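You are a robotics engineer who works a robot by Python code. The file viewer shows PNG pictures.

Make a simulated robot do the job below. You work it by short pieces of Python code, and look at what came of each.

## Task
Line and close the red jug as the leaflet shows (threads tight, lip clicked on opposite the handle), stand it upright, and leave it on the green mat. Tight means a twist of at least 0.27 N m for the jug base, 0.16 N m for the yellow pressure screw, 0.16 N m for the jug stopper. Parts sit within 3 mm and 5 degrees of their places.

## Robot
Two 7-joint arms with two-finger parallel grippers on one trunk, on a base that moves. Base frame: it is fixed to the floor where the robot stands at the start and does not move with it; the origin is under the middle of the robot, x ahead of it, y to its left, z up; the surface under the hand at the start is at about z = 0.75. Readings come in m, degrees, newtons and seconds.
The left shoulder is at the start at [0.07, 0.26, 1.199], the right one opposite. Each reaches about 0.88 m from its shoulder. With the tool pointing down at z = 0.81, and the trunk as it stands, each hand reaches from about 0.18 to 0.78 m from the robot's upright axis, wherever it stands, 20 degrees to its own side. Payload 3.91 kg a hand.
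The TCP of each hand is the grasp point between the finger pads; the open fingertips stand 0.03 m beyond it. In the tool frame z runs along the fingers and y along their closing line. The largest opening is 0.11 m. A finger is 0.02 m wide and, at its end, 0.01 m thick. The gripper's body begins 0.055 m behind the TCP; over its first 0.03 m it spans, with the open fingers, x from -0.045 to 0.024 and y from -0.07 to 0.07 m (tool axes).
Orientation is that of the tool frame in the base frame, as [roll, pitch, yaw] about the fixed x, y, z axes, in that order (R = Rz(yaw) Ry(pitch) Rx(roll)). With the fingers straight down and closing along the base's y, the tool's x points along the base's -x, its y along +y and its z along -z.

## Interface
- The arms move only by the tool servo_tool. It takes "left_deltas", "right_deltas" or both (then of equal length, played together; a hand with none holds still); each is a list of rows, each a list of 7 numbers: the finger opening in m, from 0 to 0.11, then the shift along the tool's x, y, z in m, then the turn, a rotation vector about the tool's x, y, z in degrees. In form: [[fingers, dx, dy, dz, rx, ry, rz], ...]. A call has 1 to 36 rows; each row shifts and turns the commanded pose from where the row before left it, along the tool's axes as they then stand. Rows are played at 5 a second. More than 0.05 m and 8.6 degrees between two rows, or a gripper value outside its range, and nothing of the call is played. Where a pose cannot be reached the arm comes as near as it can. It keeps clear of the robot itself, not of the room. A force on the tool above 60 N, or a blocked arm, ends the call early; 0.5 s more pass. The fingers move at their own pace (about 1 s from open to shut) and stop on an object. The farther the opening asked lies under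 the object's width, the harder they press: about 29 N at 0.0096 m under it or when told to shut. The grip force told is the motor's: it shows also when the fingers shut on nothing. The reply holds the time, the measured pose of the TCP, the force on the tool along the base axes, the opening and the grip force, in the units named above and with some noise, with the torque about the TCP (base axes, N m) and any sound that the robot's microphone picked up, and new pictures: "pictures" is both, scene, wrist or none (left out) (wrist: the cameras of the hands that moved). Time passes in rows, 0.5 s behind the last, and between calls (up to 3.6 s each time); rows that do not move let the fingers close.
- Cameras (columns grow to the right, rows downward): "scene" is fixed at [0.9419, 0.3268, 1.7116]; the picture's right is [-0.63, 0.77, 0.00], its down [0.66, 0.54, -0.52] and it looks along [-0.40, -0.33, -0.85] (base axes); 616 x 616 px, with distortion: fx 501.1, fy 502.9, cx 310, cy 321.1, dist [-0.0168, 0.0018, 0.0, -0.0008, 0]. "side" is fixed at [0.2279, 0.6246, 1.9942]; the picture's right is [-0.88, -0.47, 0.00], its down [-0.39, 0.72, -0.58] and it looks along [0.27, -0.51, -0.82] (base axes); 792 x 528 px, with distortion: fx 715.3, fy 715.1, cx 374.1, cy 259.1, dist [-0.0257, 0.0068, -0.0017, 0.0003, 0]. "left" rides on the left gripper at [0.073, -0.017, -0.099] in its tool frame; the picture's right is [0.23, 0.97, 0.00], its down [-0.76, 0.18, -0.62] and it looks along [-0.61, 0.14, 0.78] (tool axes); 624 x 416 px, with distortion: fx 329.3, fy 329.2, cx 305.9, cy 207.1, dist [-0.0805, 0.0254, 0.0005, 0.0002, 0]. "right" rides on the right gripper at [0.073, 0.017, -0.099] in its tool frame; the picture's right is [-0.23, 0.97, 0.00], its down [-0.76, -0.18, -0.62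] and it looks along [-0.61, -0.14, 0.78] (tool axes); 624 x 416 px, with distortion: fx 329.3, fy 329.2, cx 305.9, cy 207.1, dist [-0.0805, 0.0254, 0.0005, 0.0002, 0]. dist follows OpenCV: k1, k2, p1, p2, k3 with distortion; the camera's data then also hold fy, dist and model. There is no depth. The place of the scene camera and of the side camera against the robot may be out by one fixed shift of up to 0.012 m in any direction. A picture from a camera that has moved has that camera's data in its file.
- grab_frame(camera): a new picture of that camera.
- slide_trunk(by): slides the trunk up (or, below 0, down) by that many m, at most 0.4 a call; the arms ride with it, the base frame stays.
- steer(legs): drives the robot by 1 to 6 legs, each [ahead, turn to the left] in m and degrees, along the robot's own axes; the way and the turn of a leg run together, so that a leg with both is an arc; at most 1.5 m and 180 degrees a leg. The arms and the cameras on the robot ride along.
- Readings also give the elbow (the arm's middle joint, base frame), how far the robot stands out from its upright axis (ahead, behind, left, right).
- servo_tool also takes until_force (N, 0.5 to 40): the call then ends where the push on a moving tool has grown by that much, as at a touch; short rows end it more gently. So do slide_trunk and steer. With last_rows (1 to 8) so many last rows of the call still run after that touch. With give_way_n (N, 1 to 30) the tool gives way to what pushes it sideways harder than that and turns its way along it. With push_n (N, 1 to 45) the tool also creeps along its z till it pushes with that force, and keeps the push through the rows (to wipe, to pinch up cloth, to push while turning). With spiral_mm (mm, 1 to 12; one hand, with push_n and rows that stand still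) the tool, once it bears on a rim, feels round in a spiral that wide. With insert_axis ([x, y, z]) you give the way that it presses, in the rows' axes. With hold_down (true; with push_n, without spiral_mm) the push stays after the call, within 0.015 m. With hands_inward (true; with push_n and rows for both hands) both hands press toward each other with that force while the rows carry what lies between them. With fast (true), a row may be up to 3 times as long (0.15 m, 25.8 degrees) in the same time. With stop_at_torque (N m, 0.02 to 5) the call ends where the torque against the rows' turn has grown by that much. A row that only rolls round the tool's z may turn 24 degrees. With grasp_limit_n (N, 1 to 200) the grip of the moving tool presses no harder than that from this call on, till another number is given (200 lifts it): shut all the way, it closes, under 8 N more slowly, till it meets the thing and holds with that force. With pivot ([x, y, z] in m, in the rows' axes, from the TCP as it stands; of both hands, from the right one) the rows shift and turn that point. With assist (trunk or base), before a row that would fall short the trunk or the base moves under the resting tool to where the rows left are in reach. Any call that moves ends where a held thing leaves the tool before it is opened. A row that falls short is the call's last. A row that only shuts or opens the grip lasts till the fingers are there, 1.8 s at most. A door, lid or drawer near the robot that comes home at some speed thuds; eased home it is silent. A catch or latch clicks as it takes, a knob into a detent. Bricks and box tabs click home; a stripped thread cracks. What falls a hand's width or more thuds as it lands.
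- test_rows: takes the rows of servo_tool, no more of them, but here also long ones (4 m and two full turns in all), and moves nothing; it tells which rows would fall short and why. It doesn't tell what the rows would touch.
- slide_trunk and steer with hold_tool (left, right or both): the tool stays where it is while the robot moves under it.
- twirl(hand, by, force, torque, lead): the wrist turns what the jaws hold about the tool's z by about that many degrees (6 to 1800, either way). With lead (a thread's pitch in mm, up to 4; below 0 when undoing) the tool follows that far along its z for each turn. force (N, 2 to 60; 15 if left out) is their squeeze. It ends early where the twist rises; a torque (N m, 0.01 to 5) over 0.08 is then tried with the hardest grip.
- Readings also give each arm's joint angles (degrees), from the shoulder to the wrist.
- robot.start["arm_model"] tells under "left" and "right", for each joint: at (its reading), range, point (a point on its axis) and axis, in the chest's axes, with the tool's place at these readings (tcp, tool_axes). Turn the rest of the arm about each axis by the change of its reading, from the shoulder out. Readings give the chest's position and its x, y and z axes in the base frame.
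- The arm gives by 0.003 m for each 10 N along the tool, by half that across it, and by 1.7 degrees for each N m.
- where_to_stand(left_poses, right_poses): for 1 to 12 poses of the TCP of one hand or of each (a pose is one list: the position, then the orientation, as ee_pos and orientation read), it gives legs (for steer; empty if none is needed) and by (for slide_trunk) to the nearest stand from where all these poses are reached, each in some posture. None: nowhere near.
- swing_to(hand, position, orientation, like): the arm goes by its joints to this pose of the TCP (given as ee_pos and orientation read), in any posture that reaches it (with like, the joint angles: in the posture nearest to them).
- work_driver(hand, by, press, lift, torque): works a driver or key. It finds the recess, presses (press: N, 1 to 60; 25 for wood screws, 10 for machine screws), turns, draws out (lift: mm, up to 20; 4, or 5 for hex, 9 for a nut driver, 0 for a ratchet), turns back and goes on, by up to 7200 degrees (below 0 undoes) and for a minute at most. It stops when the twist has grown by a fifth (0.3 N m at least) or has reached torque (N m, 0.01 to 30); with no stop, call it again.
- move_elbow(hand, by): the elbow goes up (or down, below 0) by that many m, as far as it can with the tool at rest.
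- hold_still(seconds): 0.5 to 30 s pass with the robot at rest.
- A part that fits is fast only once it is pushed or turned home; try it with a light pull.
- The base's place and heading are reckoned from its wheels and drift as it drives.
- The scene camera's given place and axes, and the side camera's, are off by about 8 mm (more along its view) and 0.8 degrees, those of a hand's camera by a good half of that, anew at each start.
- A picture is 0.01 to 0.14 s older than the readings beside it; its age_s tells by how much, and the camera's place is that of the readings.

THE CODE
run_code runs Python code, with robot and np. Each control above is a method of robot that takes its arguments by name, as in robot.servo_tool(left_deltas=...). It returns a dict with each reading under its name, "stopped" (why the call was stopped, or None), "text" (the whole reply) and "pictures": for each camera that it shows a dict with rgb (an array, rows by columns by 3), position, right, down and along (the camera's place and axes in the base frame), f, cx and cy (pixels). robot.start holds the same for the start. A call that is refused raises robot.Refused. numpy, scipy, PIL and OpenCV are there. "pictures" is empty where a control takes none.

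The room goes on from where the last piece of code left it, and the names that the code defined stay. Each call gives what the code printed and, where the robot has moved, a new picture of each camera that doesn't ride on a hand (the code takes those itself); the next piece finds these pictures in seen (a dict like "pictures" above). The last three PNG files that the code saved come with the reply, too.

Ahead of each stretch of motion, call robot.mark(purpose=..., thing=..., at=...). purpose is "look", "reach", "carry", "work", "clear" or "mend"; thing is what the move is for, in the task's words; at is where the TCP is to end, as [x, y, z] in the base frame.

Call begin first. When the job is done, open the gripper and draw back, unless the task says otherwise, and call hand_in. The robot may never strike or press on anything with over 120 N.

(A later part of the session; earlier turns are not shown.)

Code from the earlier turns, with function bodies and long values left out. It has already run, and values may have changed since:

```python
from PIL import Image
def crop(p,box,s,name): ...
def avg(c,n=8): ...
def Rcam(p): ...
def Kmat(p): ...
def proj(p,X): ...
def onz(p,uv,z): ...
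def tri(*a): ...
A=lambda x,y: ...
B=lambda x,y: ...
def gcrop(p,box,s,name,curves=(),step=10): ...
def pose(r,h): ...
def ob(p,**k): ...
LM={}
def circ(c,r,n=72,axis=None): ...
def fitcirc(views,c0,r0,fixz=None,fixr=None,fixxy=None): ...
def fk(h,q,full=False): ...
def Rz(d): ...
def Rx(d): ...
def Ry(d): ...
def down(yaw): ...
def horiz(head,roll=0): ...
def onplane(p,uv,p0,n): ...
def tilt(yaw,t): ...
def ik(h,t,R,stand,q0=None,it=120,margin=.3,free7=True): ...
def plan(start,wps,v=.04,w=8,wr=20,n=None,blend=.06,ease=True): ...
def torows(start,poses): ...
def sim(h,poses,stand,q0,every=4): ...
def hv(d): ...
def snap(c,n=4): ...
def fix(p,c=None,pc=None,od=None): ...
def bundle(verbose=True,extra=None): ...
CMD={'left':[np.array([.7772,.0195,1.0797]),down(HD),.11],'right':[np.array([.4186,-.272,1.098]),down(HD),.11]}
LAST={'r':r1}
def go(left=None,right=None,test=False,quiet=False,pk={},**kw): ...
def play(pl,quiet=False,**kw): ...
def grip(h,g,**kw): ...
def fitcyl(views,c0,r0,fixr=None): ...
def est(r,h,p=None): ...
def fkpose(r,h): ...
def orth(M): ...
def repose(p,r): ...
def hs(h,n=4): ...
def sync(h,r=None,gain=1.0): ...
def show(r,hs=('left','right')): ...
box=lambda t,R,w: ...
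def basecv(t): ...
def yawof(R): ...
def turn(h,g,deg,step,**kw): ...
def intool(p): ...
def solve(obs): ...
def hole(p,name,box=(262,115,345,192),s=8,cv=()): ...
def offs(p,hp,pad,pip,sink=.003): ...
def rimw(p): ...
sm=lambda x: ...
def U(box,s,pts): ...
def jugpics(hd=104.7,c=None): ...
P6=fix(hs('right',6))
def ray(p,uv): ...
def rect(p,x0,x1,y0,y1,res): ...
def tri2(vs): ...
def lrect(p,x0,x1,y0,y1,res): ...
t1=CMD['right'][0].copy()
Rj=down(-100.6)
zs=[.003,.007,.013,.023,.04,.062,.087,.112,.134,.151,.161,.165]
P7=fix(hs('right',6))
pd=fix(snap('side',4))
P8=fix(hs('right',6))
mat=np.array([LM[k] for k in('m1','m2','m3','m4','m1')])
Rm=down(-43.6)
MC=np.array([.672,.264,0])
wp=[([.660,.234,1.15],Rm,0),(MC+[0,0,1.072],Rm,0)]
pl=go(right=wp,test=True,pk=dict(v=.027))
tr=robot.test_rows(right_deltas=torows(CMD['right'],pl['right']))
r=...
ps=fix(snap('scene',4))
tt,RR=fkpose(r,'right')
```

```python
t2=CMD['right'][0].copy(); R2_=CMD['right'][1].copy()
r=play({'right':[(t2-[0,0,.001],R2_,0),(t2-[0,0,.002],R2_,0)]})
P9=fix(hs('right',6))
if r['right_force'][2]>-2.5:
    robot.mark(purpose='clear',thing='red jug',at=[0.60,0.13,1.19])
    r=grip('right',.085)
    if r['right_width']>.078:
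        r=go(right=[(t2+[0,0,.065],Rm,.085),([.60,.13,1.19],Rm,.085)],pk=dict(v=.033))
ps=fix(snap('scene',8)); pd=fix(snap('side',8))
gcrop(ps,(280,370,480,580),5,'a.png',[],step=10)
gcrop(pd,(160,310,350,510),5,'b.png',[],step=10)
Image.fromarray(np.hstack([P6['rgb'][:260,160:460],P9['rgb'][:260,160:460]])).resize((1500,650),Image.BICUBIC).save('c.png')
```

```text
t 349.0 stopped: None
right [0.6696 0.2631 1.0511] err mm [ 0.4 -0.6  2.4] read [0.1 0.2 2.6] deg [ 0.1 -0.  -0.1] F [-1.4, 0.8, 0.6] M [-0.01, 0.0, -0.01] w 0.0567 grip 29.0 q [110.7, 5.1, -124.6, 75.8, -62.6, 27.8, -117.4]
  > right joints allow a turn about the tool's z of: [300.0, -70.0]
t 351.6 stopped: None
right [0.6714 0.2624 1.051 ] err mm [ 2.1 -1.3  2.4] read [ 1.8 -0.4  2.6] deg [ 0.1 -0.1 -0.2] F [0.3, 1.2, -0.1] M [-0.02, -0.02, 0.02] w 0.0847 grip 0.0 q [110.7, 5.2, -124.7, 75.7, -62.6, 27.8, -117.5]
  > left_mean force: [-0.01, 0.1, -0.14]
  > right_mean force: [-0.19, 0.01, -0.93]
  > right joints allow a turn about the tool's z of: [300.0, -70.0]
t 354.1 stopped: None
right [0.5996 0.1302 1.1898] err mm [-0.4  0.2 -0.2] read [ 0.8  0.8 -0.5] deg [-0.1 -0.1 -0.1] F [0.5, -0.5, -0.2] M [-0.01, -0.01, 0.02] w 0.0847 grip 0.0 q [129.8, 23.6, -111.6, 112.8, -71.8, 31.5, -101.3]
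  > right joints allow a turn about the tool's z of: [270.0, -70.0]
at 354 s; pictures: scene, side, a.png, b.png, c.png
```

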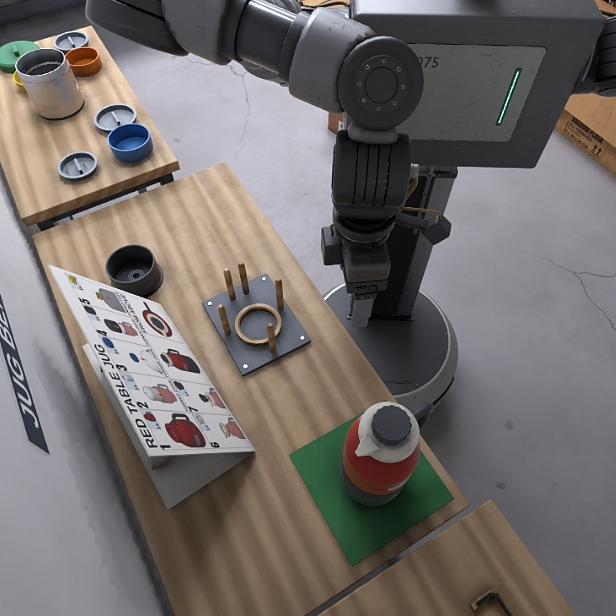

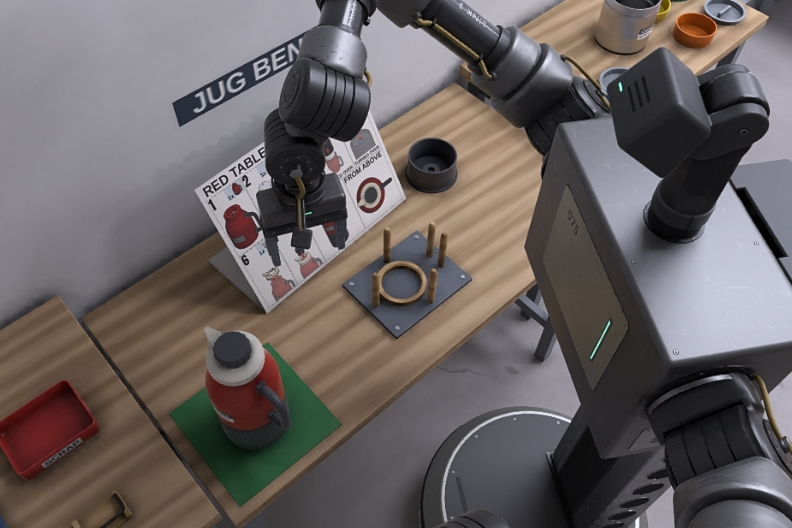

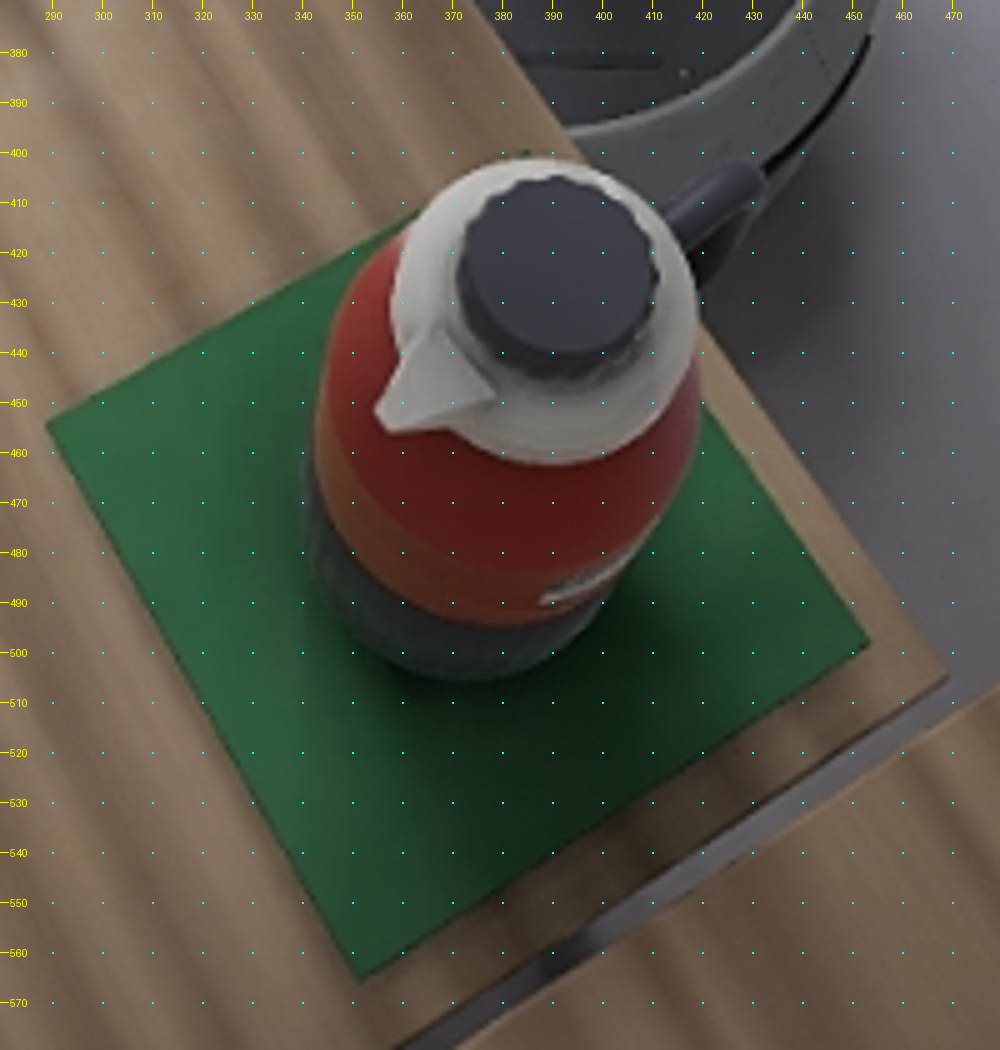

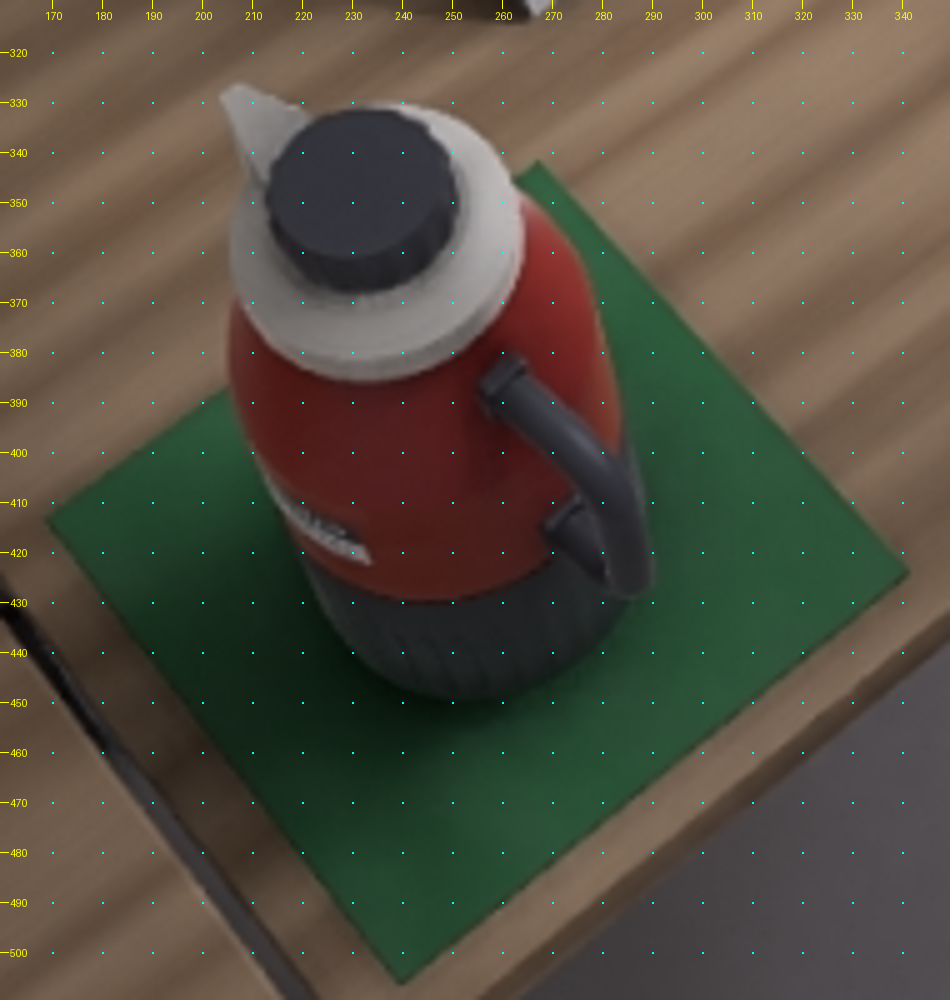

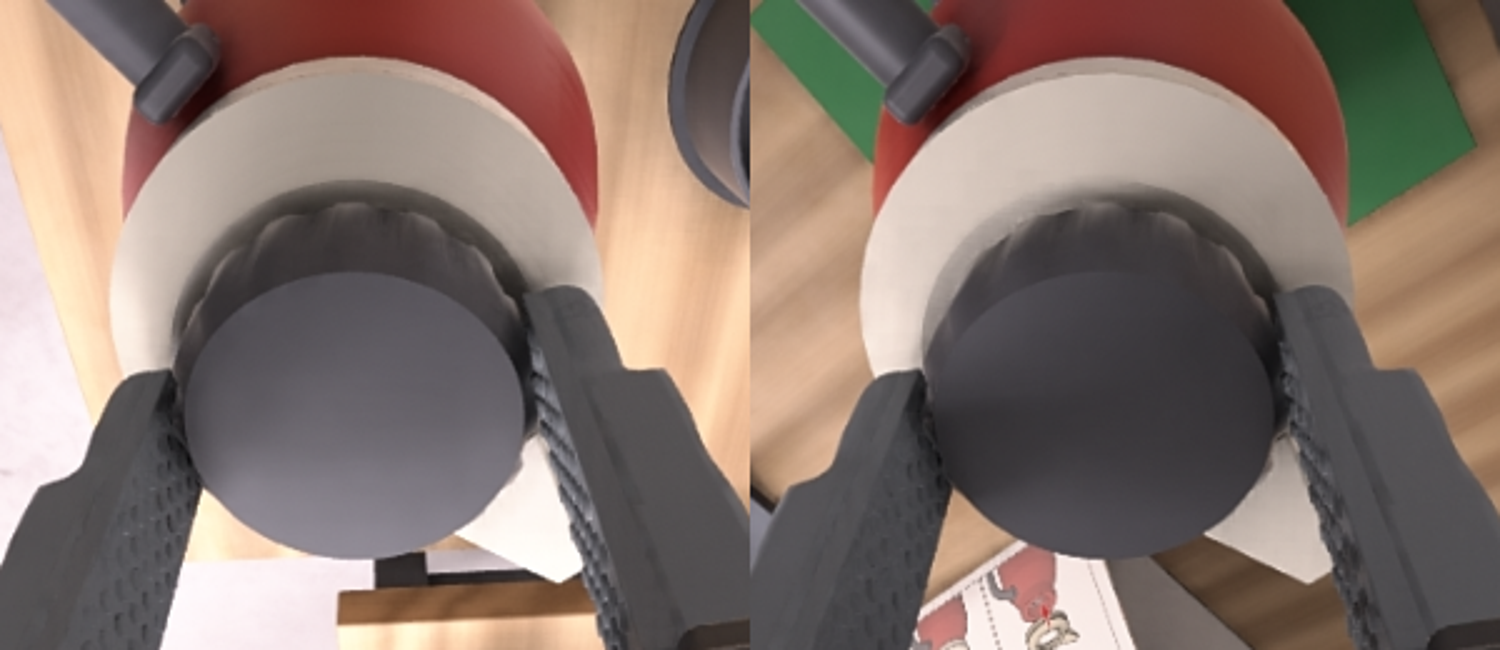

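```python
s0=robot.start['pictures']
Image.fromarray(np.hstack([s0['scene']['rgb'],ps['rgb']])).resize((1848,924),Image.BICUBIC).save('a.png')
Image.fromarray(np.vstack([s0['side']['rgb'],pd['rgb']])).resize((1030,1373),Image.BICUBIC).save('b.png')
```

```text
at 354 s; pictures: a.png, b.png
```

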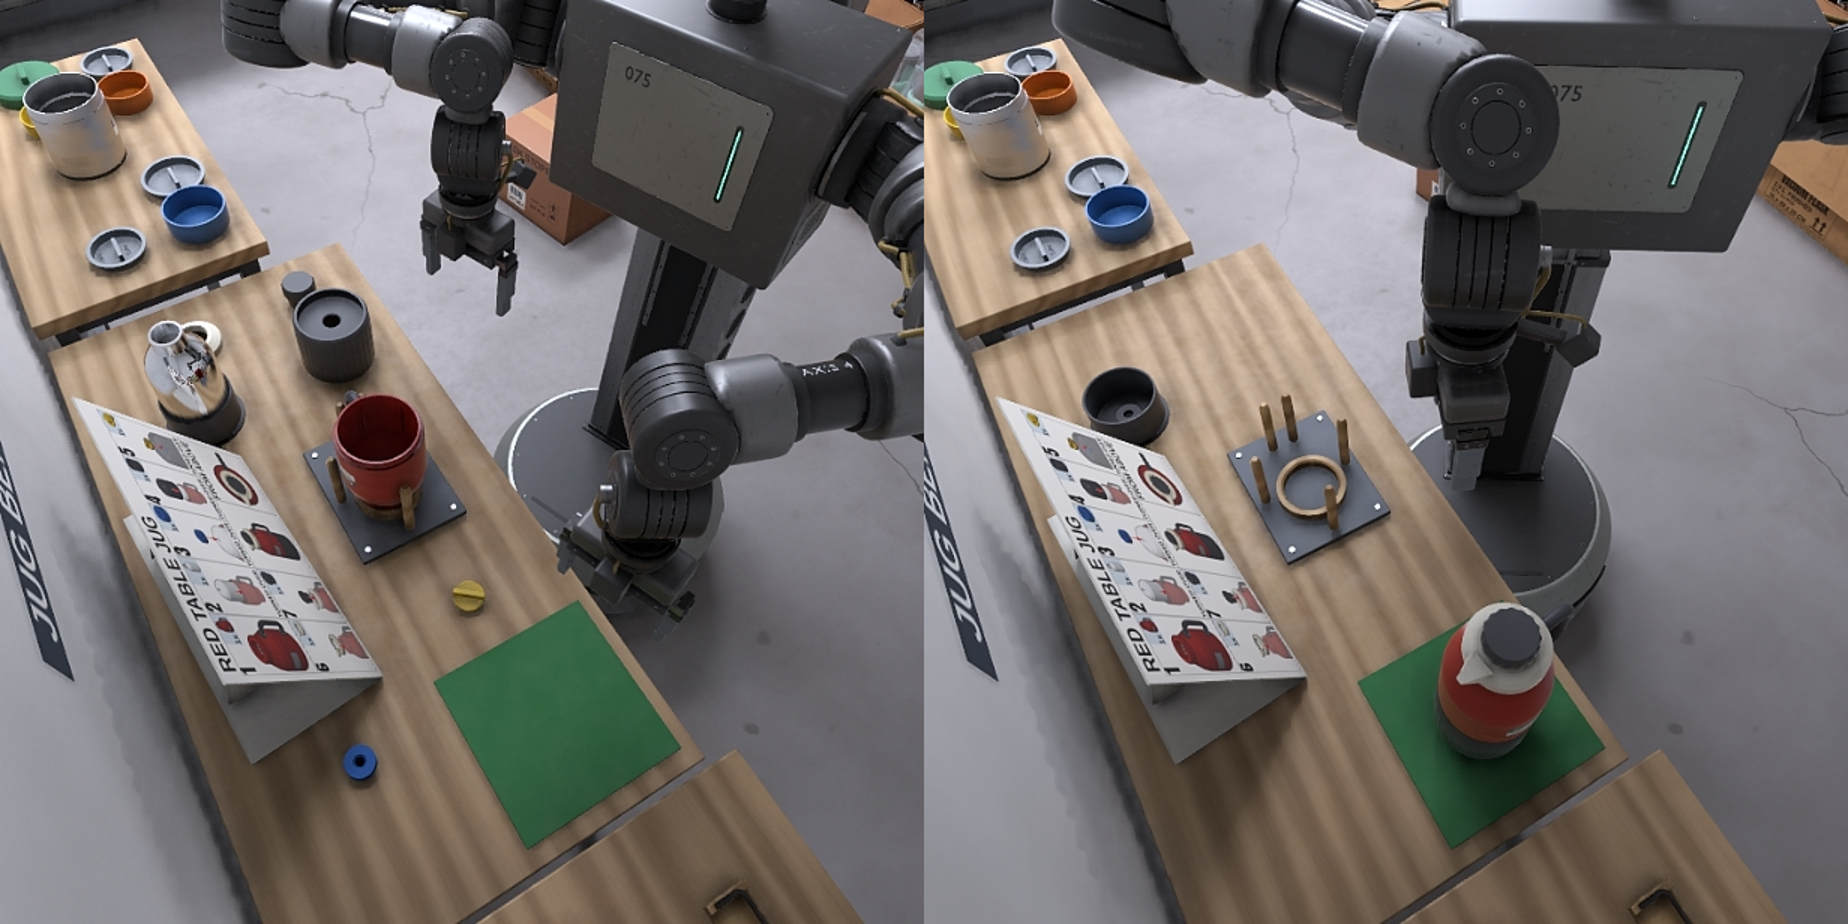

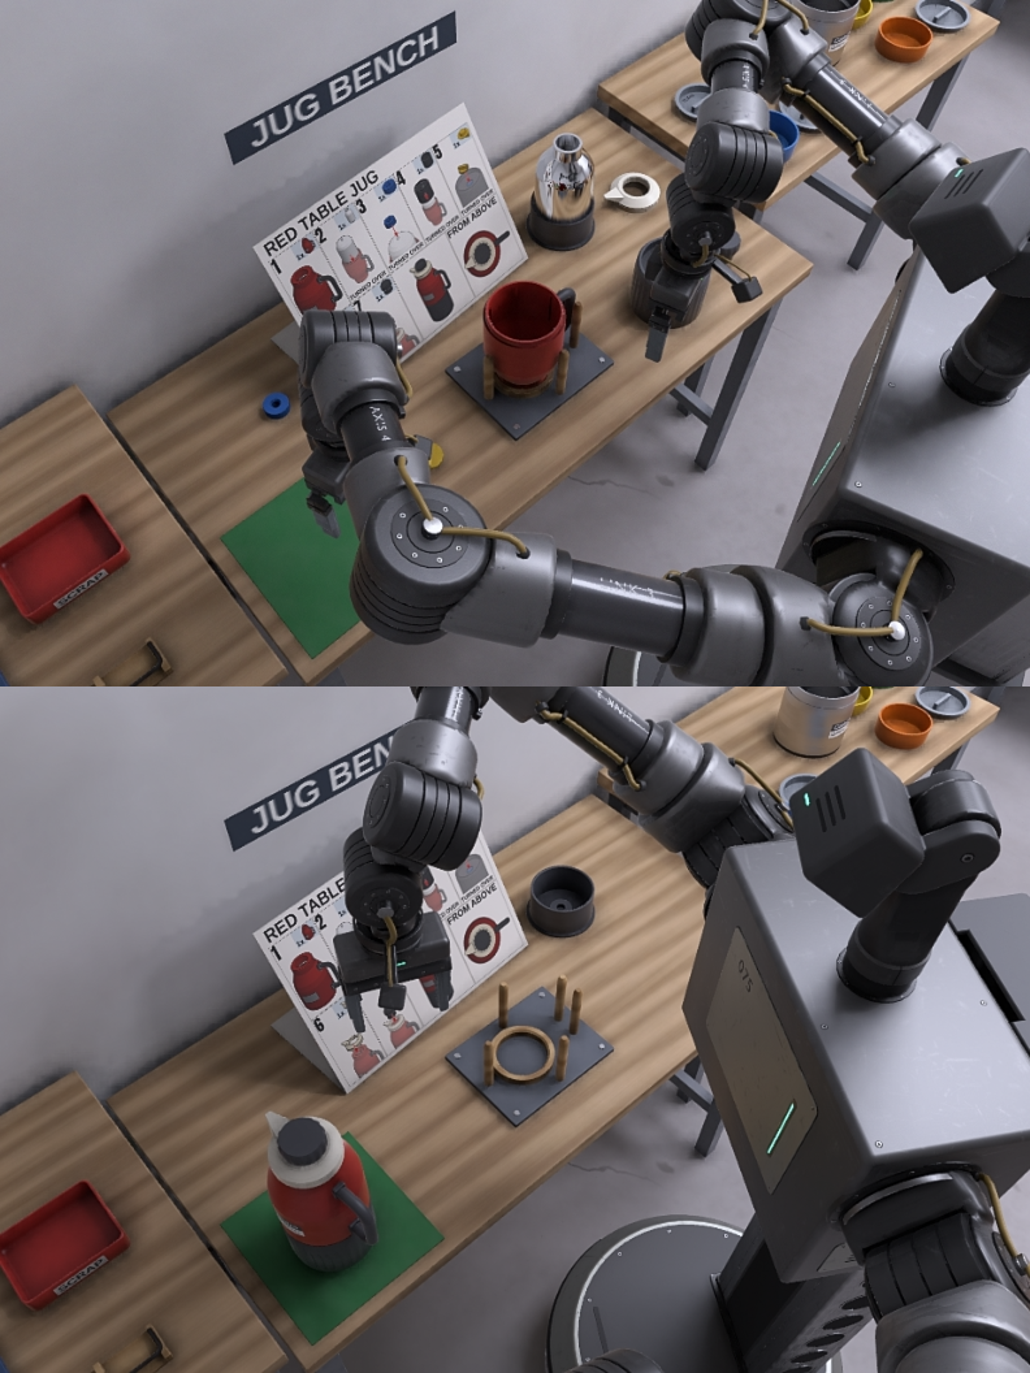

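Request:
hand_in()

```text
Handed in.
```

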